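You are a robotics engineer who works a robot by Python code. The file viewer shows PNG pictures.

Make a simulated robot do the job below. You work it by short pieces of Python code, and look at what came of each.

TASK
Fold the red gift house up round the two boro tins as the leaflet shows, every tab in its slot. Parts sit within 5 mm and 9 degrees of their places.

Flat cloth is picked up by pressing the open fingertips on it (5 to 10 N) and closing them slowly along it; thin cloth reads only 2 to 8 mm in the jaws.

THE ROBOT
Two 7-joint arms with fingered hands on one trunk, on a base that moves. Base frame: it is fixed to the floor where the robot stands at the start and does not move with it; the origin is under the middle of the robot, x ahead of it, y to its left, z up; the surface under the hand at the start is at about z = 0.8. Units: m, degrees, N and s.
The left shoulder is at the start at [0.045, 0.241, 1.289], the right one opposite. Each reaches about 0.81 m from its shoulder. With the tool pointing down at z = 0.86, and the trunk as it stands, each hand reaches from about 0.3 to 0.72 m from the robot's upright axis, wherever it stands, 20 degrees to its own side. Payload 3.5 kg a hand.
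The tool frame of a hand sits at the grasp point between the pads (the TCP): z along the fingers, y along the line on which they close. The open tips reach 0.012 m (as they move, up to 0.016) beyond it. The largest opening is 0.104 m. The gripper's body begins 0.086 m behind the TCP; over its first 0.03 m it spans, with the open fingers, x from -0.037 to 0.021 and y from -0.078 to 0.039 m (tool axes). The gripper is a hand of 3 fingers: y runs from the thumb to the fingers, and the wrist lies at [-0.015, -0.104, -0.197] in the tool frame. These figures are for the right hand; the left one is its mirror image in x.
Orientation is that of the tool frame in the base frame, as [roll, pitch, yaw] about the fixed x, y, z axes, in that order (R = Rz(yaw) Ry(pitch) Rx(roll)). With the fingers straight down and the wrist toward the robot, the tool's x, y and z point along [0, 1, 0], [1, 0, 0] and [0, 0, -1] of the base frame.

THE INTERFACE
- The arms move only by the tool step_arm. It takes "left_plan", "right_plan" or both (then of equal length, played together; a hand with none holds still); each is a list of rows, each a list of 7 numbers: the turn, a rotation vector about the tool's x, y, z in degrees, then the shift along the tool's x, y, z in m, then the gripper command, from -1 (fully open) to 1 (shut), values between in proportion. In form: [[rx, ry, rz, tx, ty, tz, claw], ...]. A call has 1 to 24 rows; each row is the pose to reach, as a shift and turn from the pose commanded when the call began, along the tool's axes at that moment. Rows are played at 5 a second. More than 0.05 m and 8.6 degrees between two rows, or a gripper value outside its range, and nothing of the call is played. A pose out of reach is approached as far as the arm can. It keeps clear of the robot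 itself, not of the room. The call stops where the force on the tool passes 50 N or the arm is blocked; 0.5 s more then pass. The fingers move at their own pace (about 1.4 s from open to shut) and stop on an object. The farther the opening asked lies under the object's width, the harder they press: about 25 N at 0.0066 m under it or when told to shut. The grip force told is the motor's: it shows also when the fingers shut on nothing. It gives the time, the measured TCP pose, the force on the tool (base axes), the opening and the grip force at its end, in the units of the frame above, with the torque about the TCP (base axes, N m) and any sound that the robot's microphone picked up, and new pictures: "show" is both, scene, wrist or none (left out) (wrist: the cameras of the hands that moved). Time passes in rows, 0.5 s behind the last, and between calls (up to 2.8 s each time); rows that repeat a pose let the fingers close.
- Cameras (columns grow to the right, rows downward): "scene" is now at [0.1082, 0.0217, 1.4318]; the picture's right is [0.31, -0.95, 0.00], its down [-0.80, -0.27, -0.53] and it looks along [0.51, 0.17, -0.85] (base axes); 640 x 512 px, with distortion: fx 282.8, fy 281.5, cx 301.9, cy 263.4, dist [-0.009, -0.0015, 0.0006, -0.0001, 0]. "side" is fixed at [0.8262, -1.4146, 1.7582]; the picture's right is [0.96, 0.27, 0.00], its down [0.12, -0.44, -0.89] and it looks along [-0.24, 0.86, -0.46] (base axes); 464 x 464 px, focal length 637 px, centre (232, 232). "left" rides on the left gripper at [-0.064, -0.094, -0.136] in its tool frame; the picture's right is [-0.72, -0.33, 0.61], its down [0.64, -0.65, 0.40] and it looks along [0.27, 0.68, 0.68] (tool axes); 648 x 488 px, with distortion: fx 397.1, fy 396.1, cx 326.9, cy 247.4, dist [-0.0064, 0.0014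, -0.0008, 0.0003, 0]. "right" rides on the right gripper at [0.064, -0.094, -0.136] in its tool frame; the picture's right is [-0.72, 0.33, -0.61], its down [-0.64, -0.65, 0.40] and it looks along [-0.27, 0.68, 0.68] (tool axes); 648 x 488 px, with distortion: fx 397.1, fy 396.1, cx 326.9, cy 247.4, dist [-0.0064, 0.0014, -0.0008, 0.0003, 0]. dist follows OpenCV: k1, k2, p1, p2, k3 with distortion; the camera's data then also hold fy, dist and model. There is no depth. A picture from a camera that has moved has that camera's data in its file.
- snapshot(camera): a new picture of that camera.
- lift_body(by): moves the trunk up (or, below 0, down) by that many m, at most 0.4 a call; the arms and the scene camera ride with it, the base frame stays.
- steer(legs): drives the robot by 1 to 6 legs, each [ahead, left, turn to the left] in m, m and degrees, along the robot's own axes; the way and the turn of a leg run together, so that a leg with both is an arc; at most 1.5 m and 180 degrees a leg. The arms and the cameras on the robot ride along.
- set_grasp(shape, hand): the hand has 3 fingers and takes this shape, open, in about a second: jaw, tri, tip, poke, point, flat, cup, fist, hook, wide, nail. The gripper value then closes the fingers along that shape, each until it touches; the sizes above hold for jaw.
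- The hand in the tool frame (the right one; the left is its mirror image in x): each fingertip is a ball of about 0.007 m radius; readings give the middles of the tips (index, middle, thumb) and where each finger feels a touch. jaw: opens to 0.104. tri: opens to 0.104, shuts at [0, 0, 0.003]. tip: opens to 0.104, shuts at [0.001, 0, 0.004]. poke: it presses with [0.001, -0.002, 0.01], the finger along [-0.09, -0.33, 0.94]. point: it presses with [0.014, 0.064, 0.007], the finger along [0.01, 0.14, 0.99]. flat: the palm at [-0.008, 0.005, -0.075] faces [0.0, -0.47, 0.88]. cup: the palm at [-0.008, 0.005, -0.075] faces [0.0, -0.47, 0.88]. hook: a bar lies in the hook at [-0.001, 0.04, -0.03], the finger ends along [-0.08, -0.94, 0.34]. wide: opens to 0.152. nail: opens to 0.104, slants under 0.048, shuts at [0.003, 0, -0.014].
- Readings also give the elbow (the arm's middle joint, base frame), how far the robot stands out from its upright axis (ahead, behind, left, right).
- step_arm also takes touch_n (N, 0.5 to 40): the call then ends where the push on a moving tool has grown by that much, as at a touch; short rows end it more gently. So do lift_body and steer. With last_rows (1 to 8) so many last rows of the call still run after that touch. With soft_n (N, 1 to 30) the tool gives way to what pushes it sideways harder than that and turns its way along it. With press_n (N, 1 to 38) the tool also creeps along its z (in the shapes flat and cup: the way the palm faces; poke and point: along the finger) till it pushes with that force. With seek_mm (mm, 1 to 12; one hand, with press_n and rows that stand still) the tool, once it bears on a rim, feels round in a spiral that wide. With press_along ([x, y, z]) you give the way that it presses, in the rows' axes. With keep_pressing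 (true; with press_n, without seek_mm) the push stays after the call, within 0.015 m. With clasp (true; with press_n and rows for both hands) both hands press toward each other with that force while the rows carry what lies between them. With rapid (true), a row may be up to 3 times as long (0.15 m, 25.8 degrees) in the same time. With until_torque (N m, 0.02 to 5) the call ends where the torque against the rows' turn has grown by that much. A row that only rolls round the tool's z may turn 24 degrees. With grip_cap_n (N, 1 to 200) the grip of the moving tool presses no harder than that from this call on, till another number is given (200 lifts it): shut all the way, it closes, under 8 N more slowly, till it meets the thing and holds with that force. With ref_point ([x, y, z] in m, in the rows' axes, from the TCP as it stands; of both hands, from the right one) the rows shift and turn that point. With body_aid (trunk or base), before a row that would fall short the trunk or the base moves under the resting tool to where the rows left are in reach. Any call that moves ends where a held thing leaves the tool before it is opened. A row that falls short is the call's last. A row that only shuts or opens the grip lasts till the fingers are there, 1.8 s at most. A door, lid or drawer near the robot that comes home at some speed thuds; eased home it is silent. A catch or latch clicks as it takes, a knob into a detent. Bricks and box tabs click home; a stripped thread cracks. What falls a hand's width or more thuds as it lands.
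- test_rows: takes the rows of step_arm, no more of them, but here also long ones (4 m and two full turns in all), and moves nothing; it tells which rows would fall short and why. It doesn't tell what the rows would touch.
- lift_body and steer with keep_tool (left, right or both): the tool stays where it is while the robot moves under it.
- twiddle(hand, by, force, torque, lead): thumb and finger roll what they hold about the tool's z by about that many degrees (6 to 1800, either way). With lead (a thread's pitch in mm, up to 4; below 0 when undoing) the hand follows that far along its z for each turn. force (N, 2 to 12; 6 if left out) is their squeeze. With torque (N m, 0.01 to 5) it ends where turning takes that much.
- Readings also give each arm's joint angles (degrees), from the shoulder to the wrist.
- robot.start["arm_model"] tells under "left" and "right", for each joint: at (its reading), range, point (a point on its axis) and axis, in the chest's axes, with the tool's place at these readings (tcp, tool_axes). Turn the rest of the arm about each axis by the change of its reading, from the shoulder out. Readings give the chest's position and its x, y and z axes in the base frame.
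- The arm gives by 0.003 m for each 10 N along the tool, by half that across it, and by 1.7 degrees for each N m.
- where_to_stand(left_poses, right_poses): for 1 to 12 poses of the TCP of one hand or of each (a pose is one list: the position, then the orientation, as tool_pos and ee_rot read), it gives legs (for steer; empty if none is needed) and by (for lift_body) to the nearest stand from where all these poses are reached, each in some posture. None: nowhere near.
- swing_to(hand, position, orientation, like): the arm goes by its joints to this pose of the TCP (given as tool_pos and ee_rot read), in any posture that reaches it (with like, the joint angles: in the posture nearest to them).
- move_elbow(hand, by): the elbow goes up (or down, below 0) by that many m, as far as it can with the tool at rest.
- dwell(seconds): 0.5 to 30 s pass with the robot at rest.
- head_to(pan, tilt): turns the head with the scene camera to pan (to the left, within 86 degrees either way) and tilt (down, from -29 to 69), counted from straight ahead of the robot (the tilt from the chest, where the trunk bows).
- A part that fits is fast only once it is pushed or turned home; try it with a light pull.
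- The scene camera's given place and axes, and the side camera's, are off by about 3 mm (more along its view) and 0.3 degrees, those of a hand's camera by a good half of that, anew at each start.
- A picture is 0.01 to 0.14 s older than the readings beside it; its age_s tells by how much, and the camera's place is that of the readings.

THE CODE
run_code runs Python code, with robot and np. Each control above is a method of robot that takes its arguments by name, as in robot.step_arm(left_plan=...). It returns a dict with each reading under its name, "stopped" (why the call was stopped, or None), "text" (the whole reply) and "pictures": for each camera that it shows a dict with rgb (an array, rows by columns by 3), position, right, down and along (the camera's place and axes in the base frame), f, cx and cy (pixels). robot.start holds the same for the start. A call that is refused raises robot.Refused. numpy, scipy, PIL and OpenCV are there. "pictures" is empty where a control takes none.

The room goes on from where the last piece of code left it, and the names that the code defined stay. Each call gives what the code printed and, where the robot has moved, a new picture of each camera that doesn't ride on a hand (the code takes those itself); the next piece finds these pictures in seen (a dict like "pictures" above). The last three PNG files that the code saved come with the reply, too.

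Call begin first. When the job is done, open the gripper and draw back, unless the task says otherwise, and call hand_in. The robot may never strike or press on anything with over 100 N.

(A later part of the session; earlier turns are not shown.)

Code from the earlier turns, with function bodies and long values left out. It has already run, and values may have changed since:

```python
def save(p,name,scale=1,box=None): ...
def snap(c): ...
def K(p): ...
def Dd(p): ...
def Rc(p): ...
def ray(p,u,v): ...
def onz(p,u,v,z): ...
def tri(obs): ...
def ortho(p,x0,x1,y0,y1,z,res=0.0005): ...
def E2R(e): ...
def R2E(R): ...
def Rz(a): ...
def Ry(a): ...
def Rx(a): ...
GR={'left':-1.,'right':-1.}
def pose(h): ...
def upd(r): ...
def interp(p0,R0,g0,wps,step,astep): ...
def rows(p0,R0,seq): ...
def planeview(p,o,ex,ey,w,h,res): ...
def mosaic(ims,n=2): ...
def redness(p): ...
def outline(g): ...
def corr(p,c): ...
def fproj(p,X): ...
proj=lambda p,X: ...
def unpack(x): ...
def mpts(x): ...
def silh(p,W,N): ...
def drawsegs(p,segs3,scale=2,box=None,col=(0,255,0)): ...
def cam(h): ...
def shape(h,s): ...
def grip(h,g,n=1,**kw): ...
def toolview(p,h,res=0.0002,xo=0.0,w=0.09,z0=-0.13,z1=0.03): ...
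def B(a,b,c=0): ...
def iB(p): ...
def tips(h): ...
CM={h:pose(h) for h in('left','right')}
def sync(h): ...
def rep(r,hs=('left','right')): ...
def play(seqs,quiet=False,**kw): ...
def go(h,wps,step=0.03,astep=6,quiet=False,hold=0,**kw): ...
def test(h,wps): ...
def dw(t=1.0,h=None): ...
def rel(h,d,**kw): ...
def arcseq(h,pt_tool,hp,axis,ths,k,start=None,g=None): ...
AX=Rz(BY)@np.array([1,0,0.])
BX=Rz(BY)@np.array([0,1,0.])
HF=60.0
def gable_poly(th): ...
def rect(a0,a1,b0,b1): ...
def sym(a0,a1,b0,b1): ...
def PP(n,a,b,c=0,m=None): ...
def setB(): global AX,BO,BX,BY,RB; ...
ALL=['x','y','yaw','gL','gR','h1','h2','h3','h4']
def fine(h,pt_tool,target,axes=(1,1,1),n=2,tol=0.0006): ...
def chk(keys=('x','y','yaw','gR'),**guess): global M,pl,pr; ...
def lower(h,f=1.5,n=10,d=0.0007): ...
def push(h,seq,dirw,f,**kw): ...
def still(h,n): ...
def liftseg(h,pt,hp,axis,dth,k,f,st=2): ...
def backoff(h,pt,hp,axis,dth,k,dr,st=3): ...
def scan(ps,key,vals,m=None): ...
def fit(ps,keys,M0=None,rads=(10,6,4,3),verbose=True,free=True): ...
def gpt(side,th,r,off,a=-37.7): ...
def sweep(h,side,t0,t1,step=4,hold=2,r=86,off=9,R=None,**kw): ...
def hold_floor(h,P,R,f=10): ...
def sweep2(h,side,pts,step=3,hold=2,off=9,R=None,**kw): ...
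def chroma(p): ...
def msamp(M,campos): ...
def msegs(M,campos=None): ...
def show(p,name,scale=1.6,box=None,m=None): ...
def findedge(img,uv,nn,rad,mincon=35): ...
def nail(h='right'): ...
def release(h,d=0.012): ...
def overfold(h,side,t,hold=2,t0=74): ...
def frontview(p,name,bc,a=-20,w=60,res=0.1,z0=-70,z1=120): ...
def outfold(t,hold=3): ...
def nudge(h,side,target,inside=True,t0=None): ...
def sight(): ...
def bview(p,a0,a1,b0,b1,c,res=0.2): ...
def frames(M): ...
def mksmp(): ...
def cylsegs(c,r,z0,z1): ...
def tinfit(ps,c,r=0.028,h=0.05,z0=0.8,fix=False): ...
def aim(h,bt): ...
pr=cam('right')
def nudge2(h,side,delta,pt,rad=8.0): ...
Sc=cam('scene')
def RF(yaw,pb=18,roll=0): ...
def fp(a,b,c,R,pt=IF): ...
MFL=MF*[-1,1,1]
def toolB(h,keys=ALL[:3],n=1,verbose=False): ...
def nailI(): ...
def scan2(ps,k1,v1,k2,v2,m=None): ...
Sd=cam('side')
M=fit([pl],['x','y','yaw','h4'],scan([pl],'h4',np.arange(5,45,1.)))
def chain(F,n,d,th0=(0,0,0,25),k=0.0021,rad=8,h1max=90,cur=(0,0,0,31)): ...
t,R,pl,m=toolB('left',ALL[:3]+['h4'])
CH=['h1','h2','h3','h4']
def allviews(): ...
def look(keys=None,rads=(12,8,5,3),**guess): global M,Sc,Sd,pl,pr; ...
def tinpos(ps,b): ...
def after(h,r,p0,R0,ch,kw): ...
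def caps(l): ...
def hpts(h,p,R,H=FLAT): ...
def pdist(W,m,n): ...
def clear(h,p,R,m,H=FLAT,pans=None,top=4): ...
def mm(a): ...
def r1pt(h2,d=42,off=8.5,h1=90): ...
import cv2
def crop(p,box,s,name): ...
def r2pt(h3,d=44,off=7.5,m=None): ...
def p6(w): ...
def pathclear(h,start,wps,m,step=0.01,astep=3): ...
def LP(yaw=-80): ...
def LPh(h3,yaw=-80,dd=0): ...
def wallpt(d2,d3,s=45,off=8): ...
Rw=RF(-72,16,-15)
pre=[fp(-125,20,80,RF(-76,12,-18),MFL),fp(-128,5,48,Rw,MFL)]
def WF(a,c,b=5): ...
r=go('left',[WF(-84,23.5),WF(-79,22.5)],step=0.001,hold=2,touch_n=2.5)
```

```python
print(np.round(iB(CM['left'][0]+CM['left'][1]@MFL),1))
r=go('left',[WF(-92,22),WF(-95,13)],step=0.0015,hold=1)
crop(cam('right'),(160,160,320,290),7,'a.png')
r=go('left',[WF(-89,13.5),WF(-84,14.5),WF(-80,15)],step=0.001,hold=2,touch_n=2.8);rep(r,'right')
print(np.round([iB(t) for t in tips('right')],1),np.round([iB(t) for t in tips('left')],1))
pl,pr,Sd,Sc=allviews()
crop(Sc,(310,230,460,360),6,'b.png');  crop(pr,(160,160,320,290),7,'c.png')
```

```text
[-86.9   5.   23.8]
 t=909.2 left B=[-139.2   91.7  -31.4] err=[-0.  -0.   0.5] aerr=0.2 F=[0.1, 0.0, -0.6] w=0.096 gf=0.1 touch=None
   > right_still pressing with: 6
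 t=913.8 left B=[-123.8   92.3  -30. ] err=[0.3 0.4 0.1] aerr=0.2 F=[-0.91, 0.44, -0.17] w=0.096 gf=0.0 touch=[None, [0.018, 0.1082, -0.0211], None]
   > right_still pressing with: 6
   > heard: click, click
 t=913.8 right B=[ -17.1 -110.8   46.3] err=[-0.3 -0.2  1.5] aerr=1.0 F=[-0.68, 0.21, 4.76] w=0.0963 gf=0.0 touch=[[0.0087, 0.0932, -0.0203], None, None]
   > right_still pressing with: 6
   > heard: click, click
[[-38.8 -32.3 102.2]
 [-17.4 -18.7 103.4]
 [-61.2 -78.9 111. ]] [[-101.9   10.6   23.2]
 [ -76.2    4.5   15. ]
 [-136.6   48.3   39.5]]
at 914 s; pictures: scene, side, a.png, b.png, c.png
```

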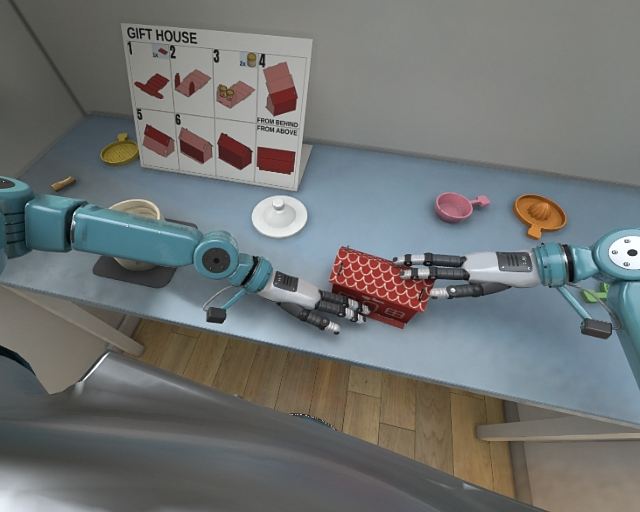

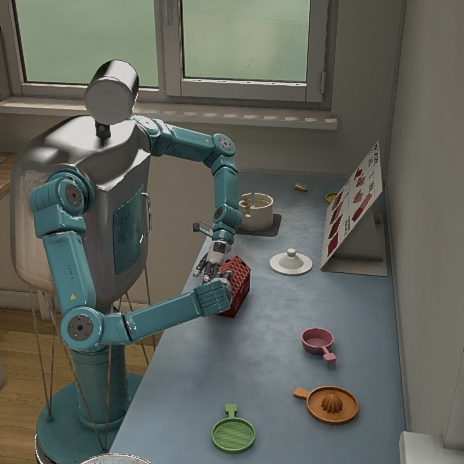

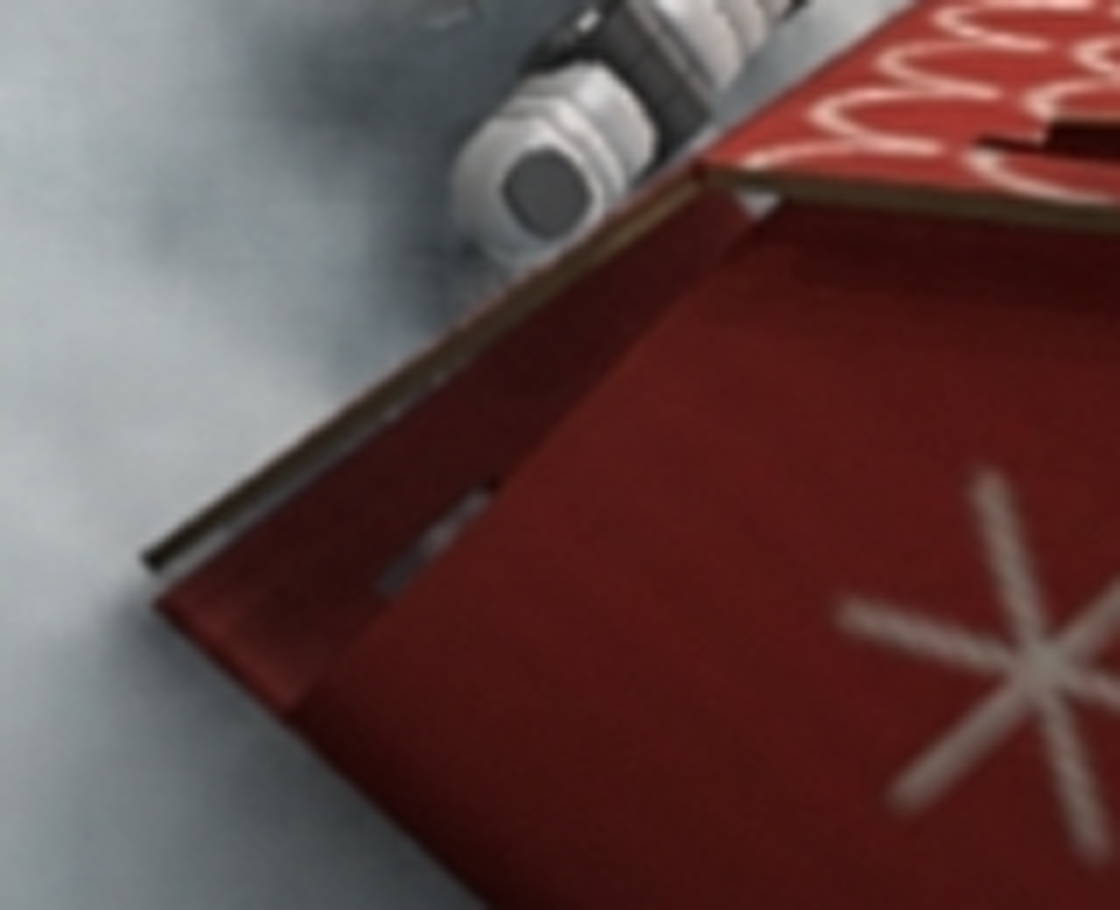

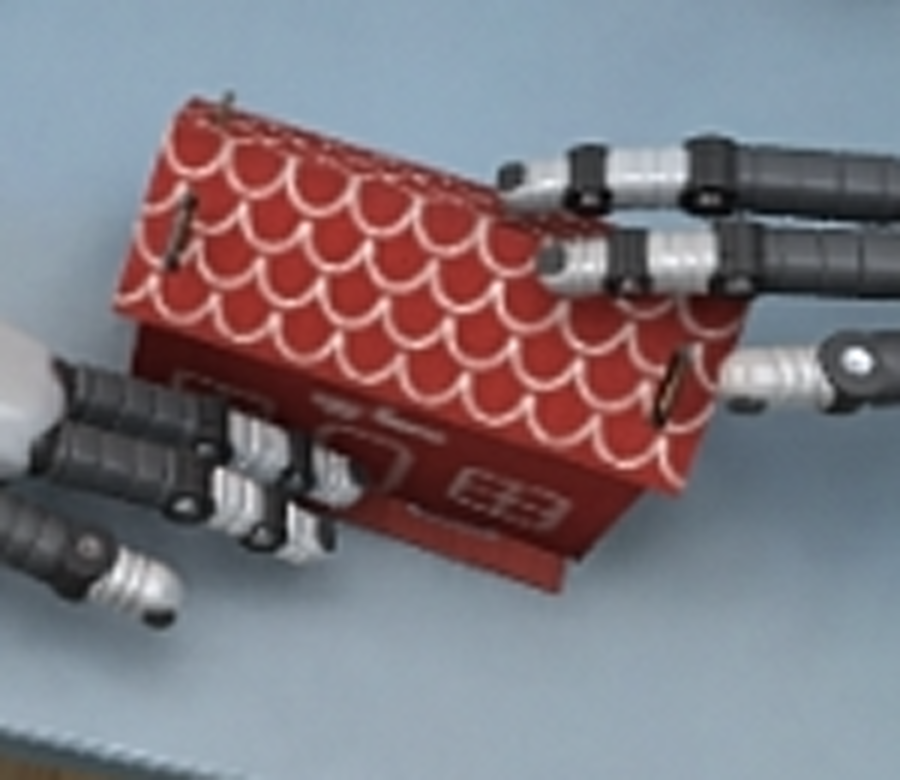

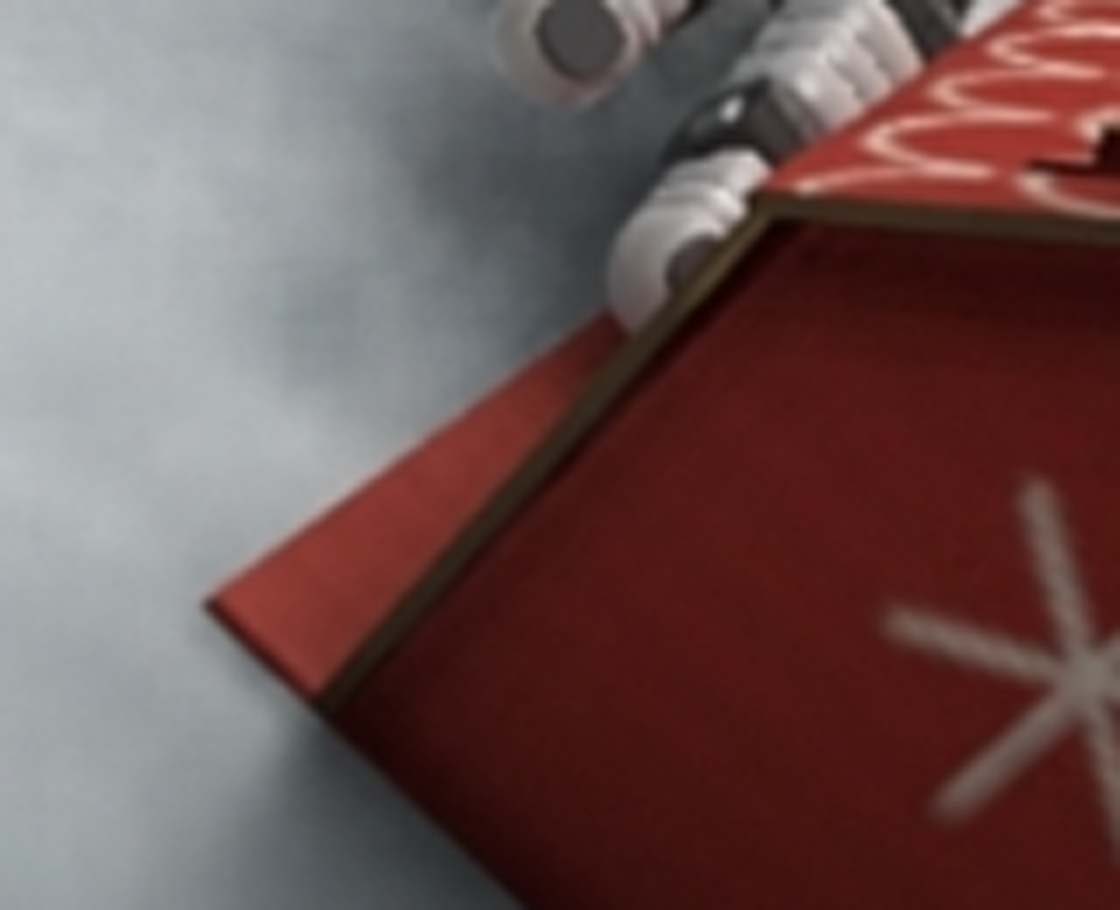

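```python
r=rel('left',-AX*0.012+np.array([0,0,0.004]),step=0.002,hold=1)
r=rel('right',[0,0,0.022],step=0.003,hold=1);sync('right')
r=rel('left',-AX*0.01+np.array([0,0,0.02])+BX*0.0,step=0.006,hold=1)
print(np.round([iB(t) for t in tips('right')],1),np.round([iB(t) for t in tips('left')],1))
dw(3,'right')
look(keys=ALL[:3]+CH,h1=90,h2=44.5,h3=90.5,h4=45,x=M['x']+2,yaw=-3)
show(Sd,'a.png',4,(150,190,360,360)); crop(Sc,(310,230,460,360),6,'b.png'); show(pr,'c.png',2.4,(50,50,550,450))
```

```text
t=915.8 left B=[-136.1   93.2  -28.2] err=[ 0.   1.  -1.6] aerr=0.1 F=[-0.1, 0.0, 0.4] w=0.096 gf=0.0 touch=None
   > right_still pressing with: 6
 t=917.7 right B=[ -18.9 -109.7   62.1] err=[-1.6  0.7 -3.5] aerr=0.1 F=[0.2, -0.4, 0.3] w=0.0959 gf=0.0 touch=None
 t=918.8 left B=[-144.6   92.    -5.4] err=[ 1.1 -0.1  0.9] aerr=0.1 F=[-0.6, -0.2, -0.5] w=0.096 gf=0.0 touch=None
[[-40.  -30.2 118.3]
 [-18.4 -16.  116.4]
 [-62.9 -76.5 126.2]] [[-122.6   10.3   47.7]
 [ -98.5    4.2   39.2]
 [-157.3   48.    64. ]]
 t=921.8 right B=[ -19.  -109.6   61.9] err=[-0.1  0.1 -0.2] aerr=0.1 F=[0.11, -0.05, -0.06] w=0.0959 gf=0.0 touch=None
fit {'x': 467.0, 'y': -32.0, 'yaw': -1.5, 'h1': 91.0, 'h2': 41.8, 'h3': 90.0, 'h4': 45.5} med 0.46 {'floor': 225, 'gL': 88, 'gR': 100, 'back': 182, 'r1': 174, 'r2': 192, 'front': 109}
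at 922 s; pictures: scene, side, a.png, b.png, c.png
```

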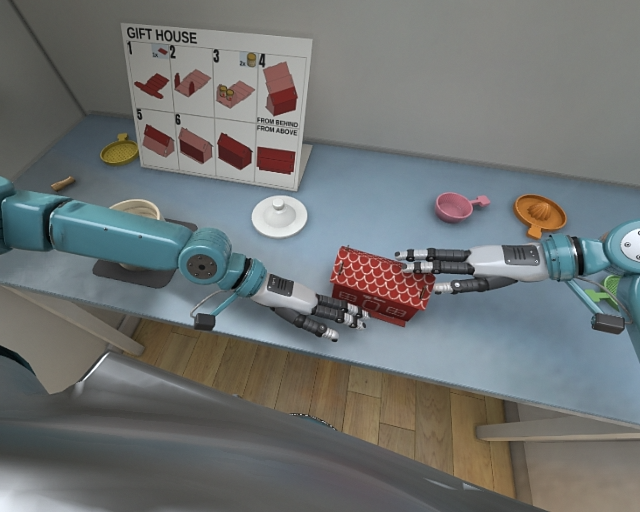

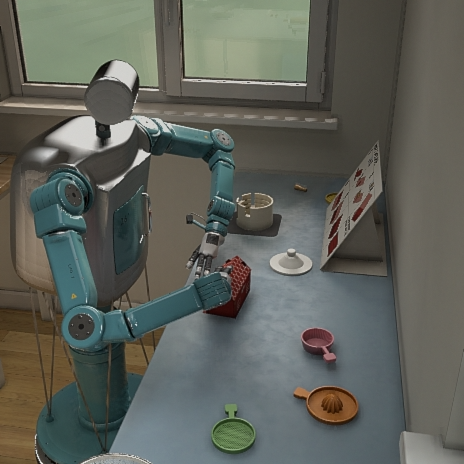

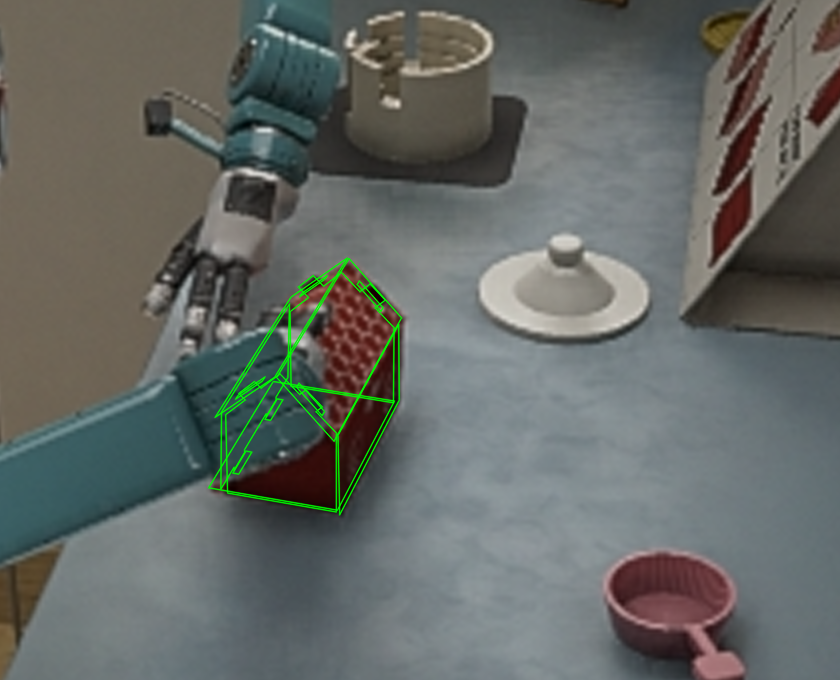

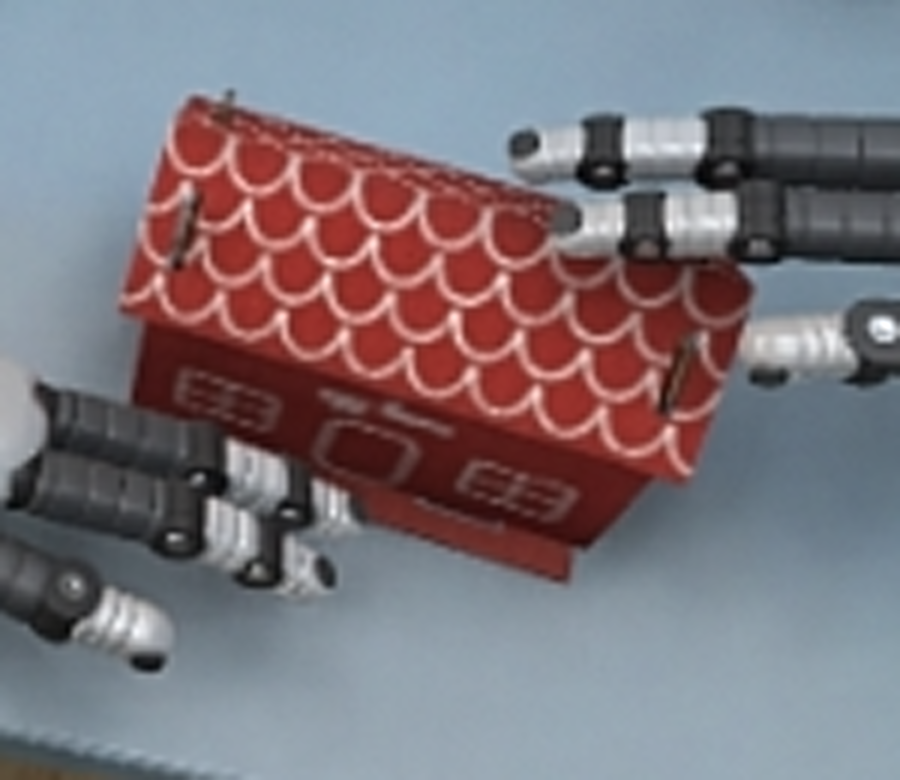

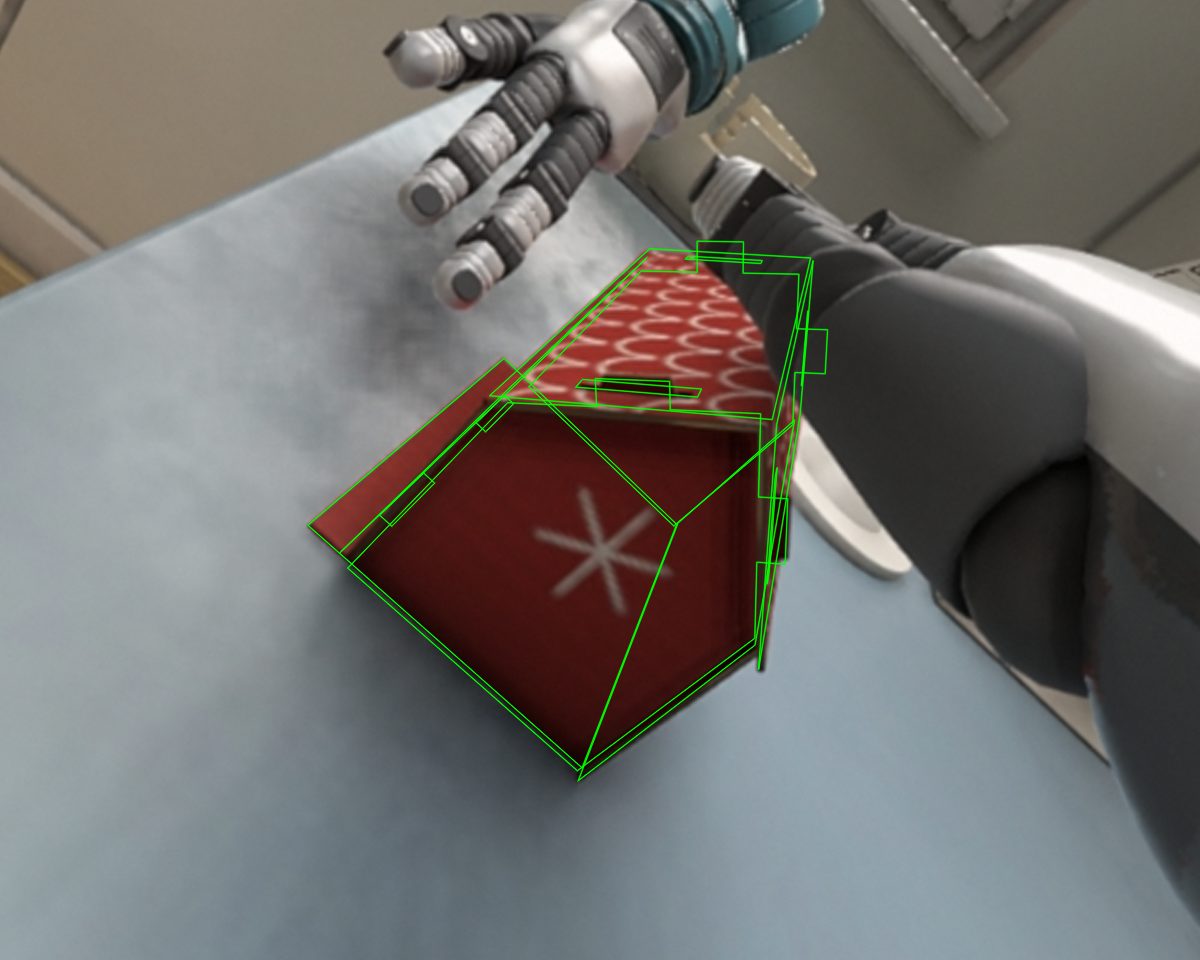

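```python
setB()
wr=[fp(-30,-60,140,RF(92,20)),fp(10,-130,150,RF(80,14))]
test('right',wr)
r=go('right',wr,step=0.02,astep=4)
wl=[fp(-125,5,90,RF(-72,14,-15),MFL),fp(-110,0,135,RF(-68,10,-15),MFL),fp(-50,-10,145,RF(-62,8,-15),MFL)]
st=pose('left')
for w in wl:
    print(pathclear('left',st,[w],M)); st=w
q=test('left',wl)
if 'every row' in q['text']:
    r=go('left',wl,step=0.015,astep=4,hold=1)
look(keys=ALL[:3]+CH)
crop(pl,(120,120,480,420),3.2,'a.png'); crop(pr,(0,0,500,400),2.4,'b.png'); crop(Sd,(185,240,275,330),10,'c.png')
```

```text
every row is in reach
right fingertips at the last pose, as now bent (base frame): [[0.474, -0.163, 0.952], [0.499, -0.157, 0.948], [0.438, -0.2, 0.964]]
 t=923.8 right B=[   8.  -221.1  103.7] err=[ 1.  -2.1 -0.2] aerr=0.1 F=[0.5, -0.4, -0.4] w=0.0959 gf=0.1 touch=None
([((24.5, 'middle', 'front', (18, 4)), 0)], 6)
([((46.1, 'middle', 'front', (-31, 3)), 0)], 6)
([((35.6, 'middle', 'r1', (94, -11)), 5)], 6)
every row is in reach
left fingertips at the last pose, as now bent (base frame): [[0.394, -0.04, 0.954], [0.417, -0.042, 0.944], [0.355, -0.011, 0.977]]
 t=926.8 left B=[-112.4   72.3  113.8] err=[-1.5 -0.5  0.1] aerr=0.1 F=[0.3, -0.3, 0.4] w=0.096 gf=0.0 touch=None
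fit {'x': 467.2, 'y': -31.1, 'yaw': -1.4, 'h1': 90.5, 'h2': 43.0, 'h3': 92.9, 'h4': 31.9} med 0.45 {'floor': 329, 'gL': 129, 'gR': 147, 'back': 194, 'r1': 194, 'r2': 192, 'front': 243}
at 927 s; pictures: scene, side, a.png, b.png, c.png
```

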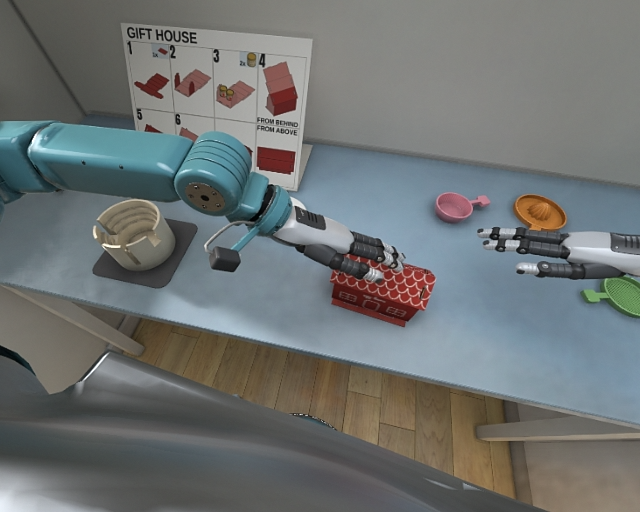

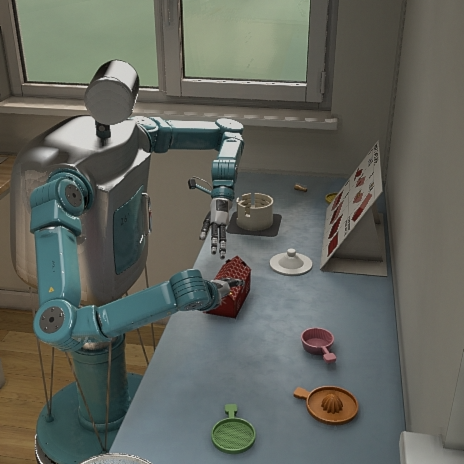

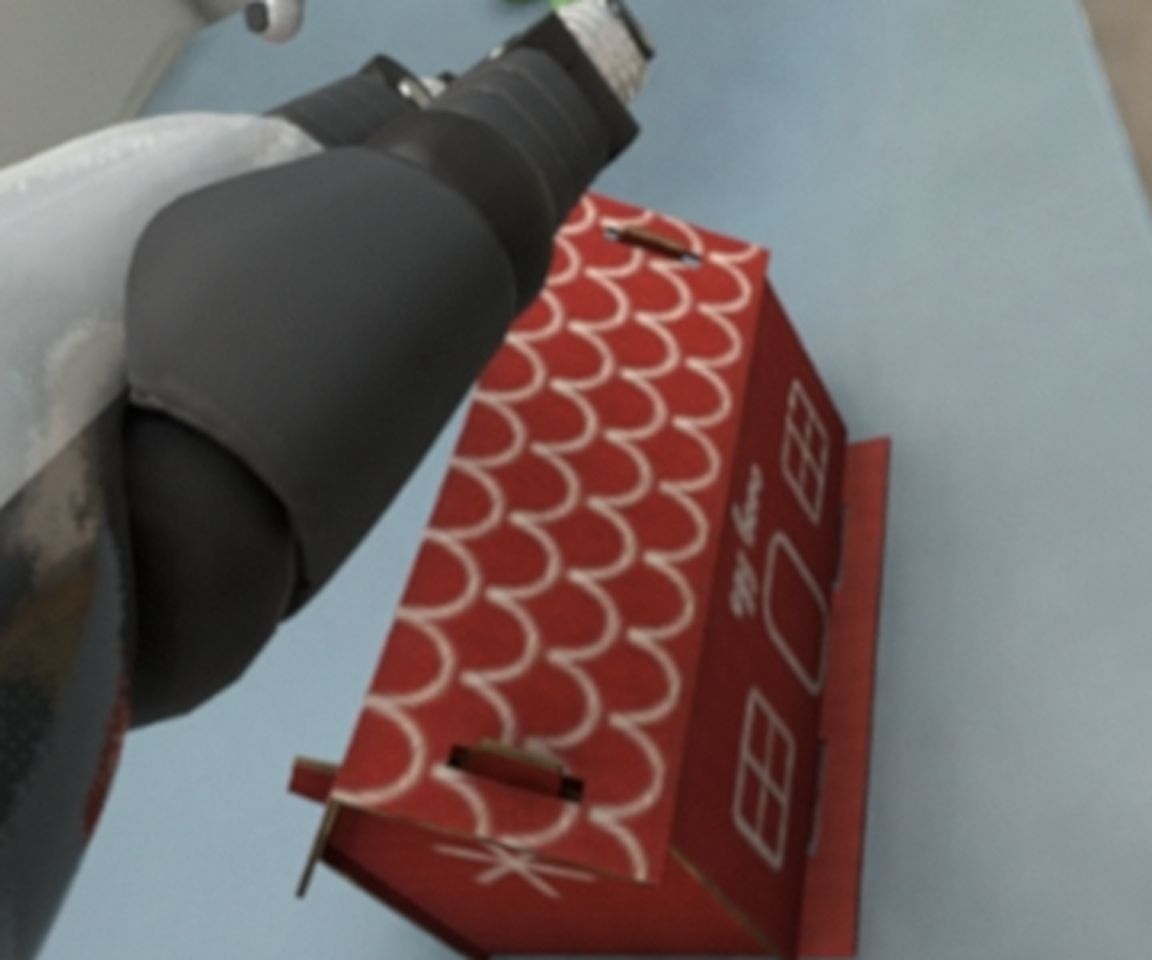

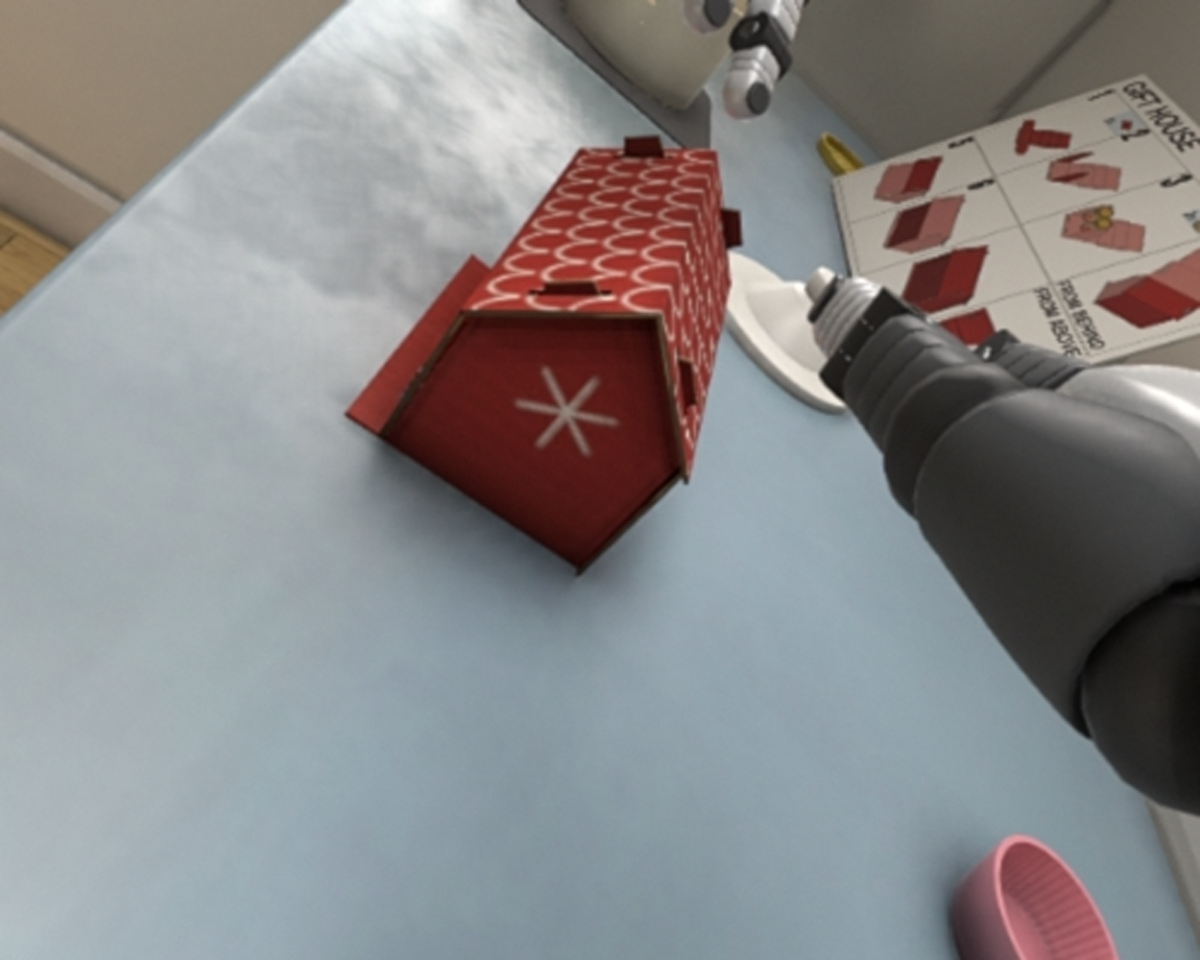

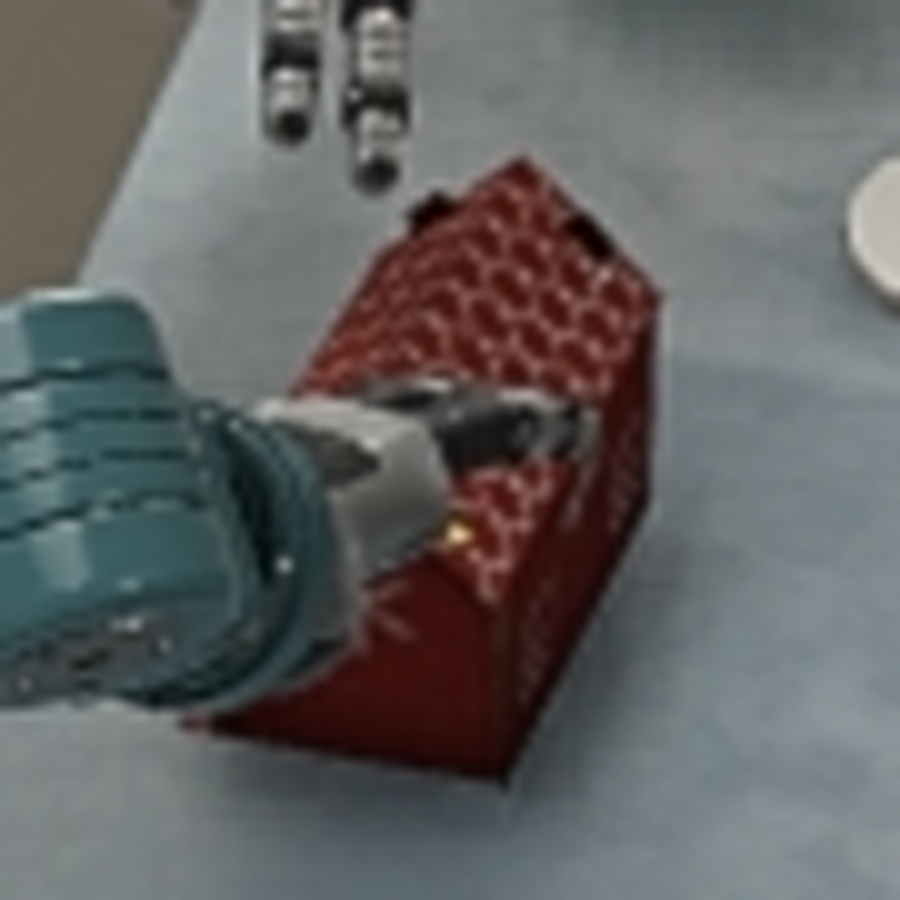

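```python
M.update(h1=90,h2=44.5,h3=90.5,h4=45)
wl=[fp(-50,70,155,RF(-72,10,-15),MFL),fp(-50,140,165,RF(-80,12,-12),MFL)]
q=test('left',wl)
if 'every row' in q['text']: r=go('left',wl,step=0.02,astep=4)
r=go('right',[fp(10,-170,165,RF(78,14))],step=0.02,astep=4)
r=upd(robot.lift_body(by=0.10)); sync('left');sync('right'); rep(r)
for h in ('left','right'):
    r=upd(robot.set_grasp(shape='jaw',hand=h)); sync(h)
print(GR, r['left_gripper_width'], r['right_gripper_width'])
r=dw(30,('left','right'))
pl,pr,Sd,Sc=allviews()
crop(Sd,(185,240,275,330),10,'a.png'); crop(Sc,(300,190,450,320),6,'b.png'); crop(pr,(0,0,648,488),1.8,'c.png')
```

```text
every row is in reach
left fingertips at the last pose, as now bent (base frame): [[0.399, 0.117, 0.973], [0.422, 0.108, 0.964], [0.37, 0.158, 0.991]]
 t=929.0 left B=[-81.4 230.7 128.8] err=[-0.8 -4.5  2.8] aerr=0.2 F=[1.3, 0.3, 0.2] w=0.096 gf=0.1 touch=None
 t=930.0 right B=[   2.5 -257.2  117.6] err=[-0.8  0.6 -1. ] aerr=0.1 F=[-0.7, 0.7, -0.1] w=0.0959 gf=0.0 touch=None
 t=931.8 left B=[-80.4 234.9 225.5] err=[0. 0. 0.] aerr=0.0 F=[-0.1, 0.9, -0.3] w=0.096 gf=0.1 touch=None
 t=931.8 right B=[   4.4 -258.4  217.8] err=[0. 0. 0.] aerr=0.0 F=[1.3, 0.2, 1.4] w=0.0959 gf=0.1 touch=None
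{'left': -1.0, 'right': -1.0} 0.1019 0.0996
 t=963.7 left B=[-80.7 235.5 226.3] err=[0.2 0.5 0.3] aerr=0.0 F=[0.0, 0.03, -0.05] w=0.1019 gf=0.1 touch=None
 t=963.7 right B=[   4.3 -258.4  219.9] err=[0.1 0.  0.2] aerr=0.0 F=[0.01, 0.04, -0.01] w=0.0967 gf=0.1 touch=None
at 964 s; pictures: scene, side, a.png, b.png, c.png
```

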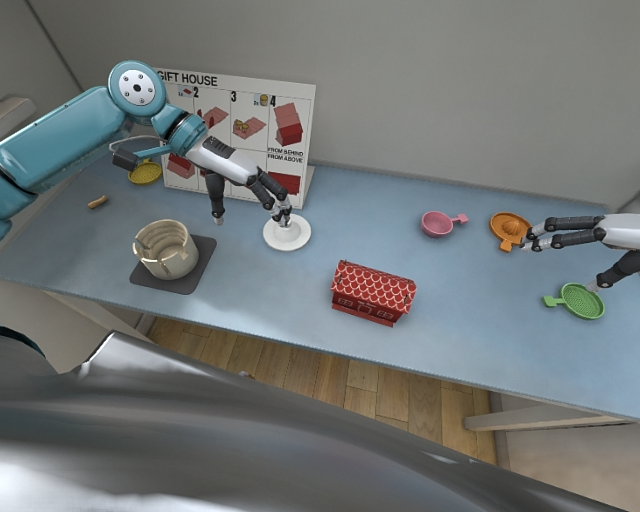

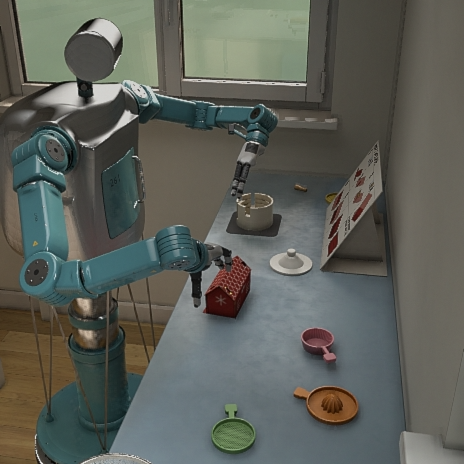

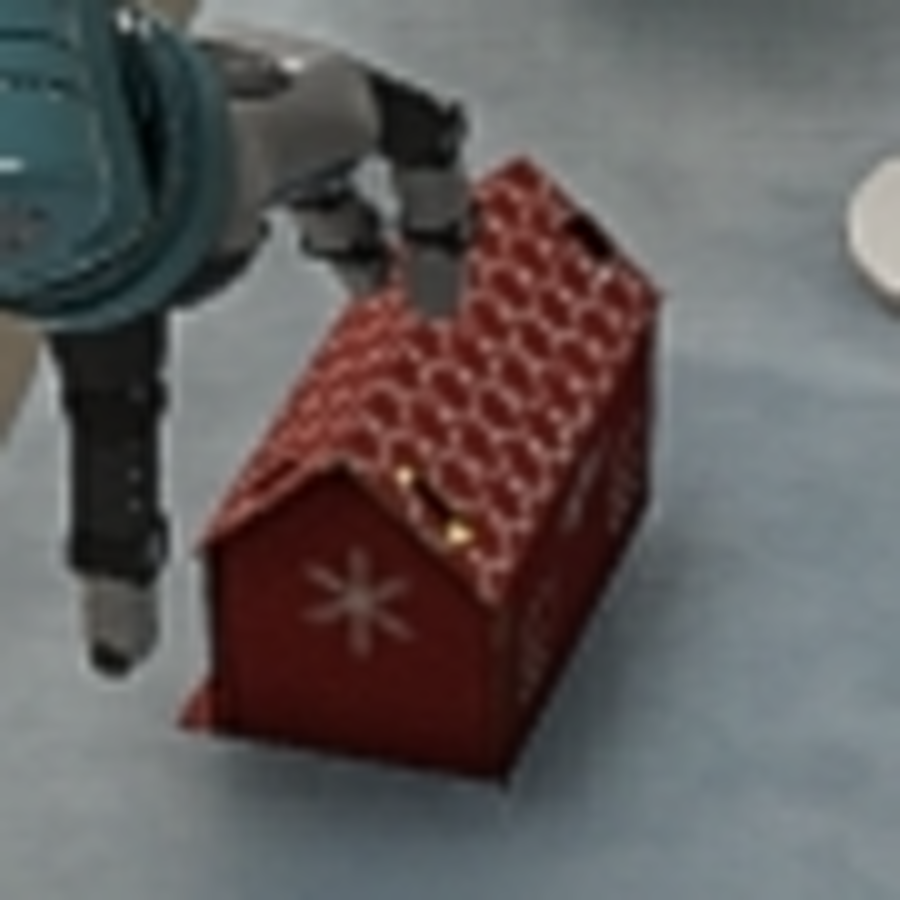

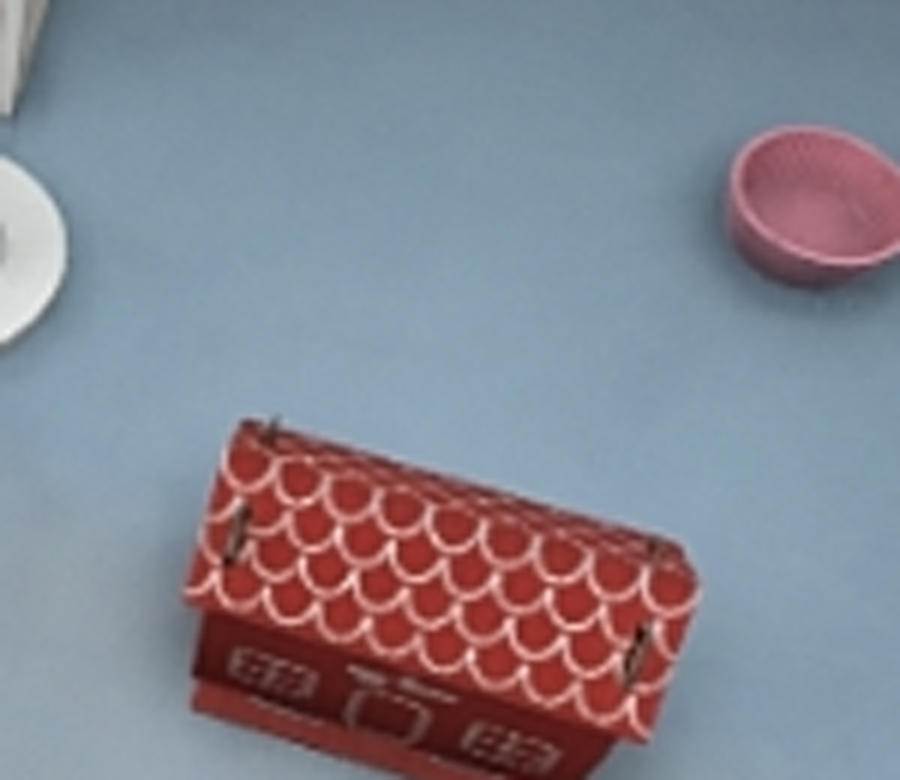

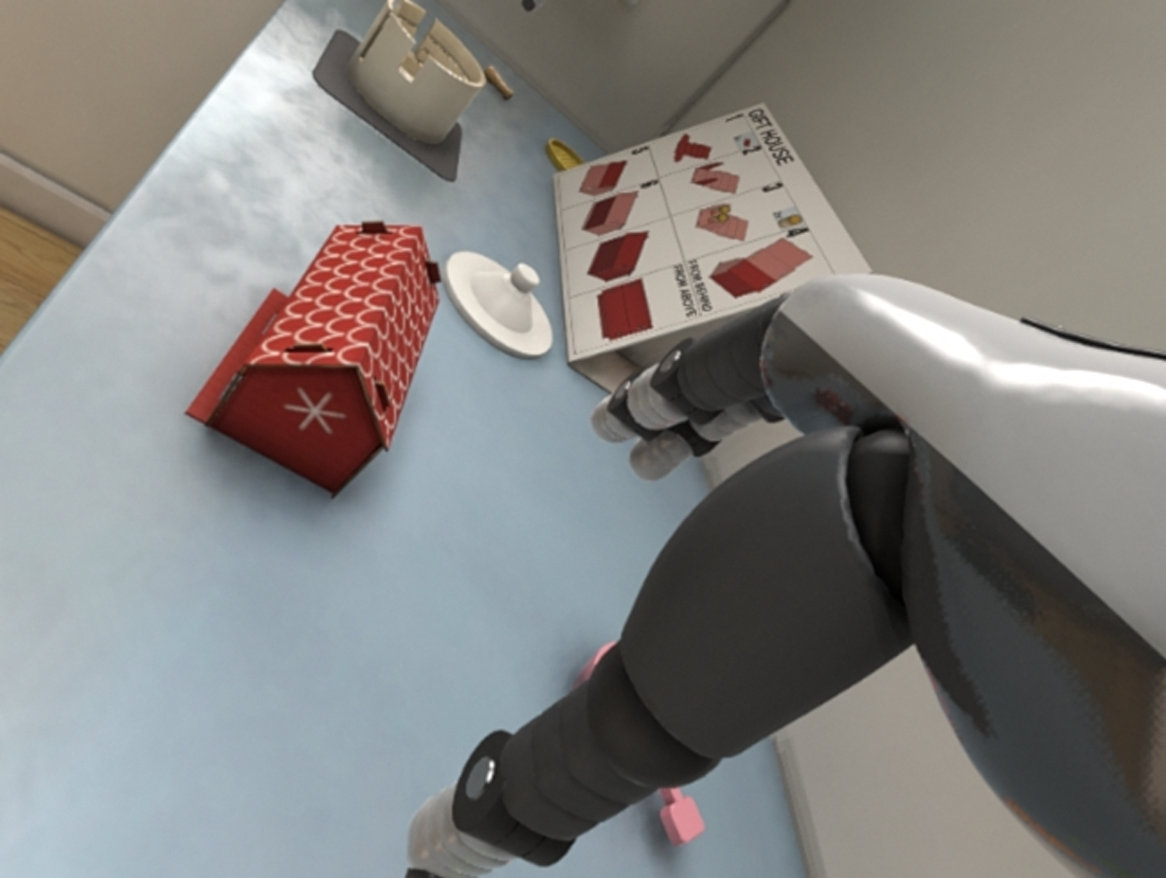

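```python
m=fit([pl,pr,Sd,Sc],ALL[:3]+CH+['gL','gR'],dict(M,h1=90,h2=44.5,h3=90.5,h4=45),rads=(2,2,2))
show(pr,'a.png',4.5,(80,100,300,300),m=m)
print(robot.start['pictures'].keys())
s0=robot.start['pictures'].get('side')
if s0 is not None:
    from PIL import Image
    Image.fromarray(cv2.resize(np.hstack([s0['rgb'][130:464,150:420],Sd['rgb'][130:464,150:420]]),None,fx=2.4,fy=2.4,interpolation=cv2.INTER_CUBIC)).save('b.png')
```

```text
fit {'x': 466.5, 'y': -31.9, 'yaw': -1.5, 'h1': 90.4, 'h2': 42.0, 'h3': 93.1, 'h4': 43.0, 'gL': 90.0, 'gR': 90.6} med 0.4 {'floor': 354, 'gL': 158, 'gR': 170, 'back': 224, 'r1': 211, 'r2': 217, 'front': 262}
dict_keys(['scene', 'right', 'left', 'side'])
at 964 s; pictures: a.png, b.png
```

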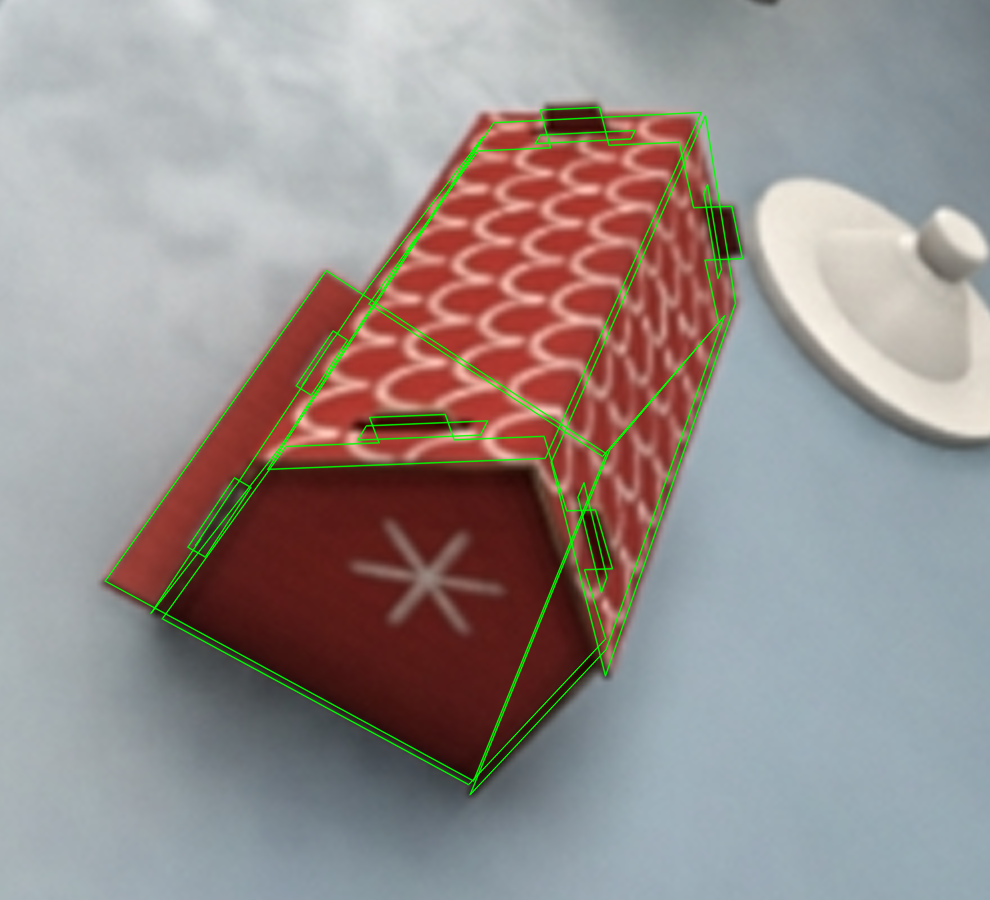

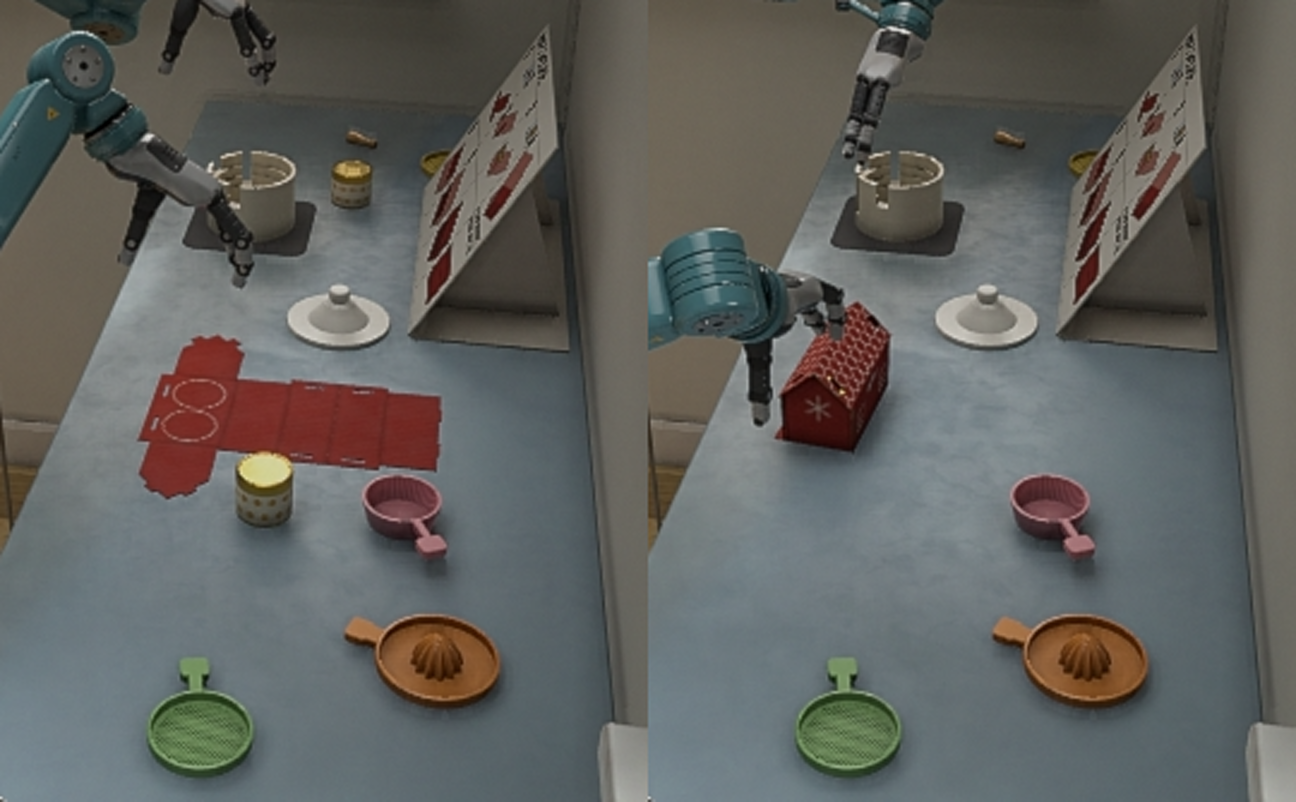

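Request:
hand_in()

```text
Handed in.
```

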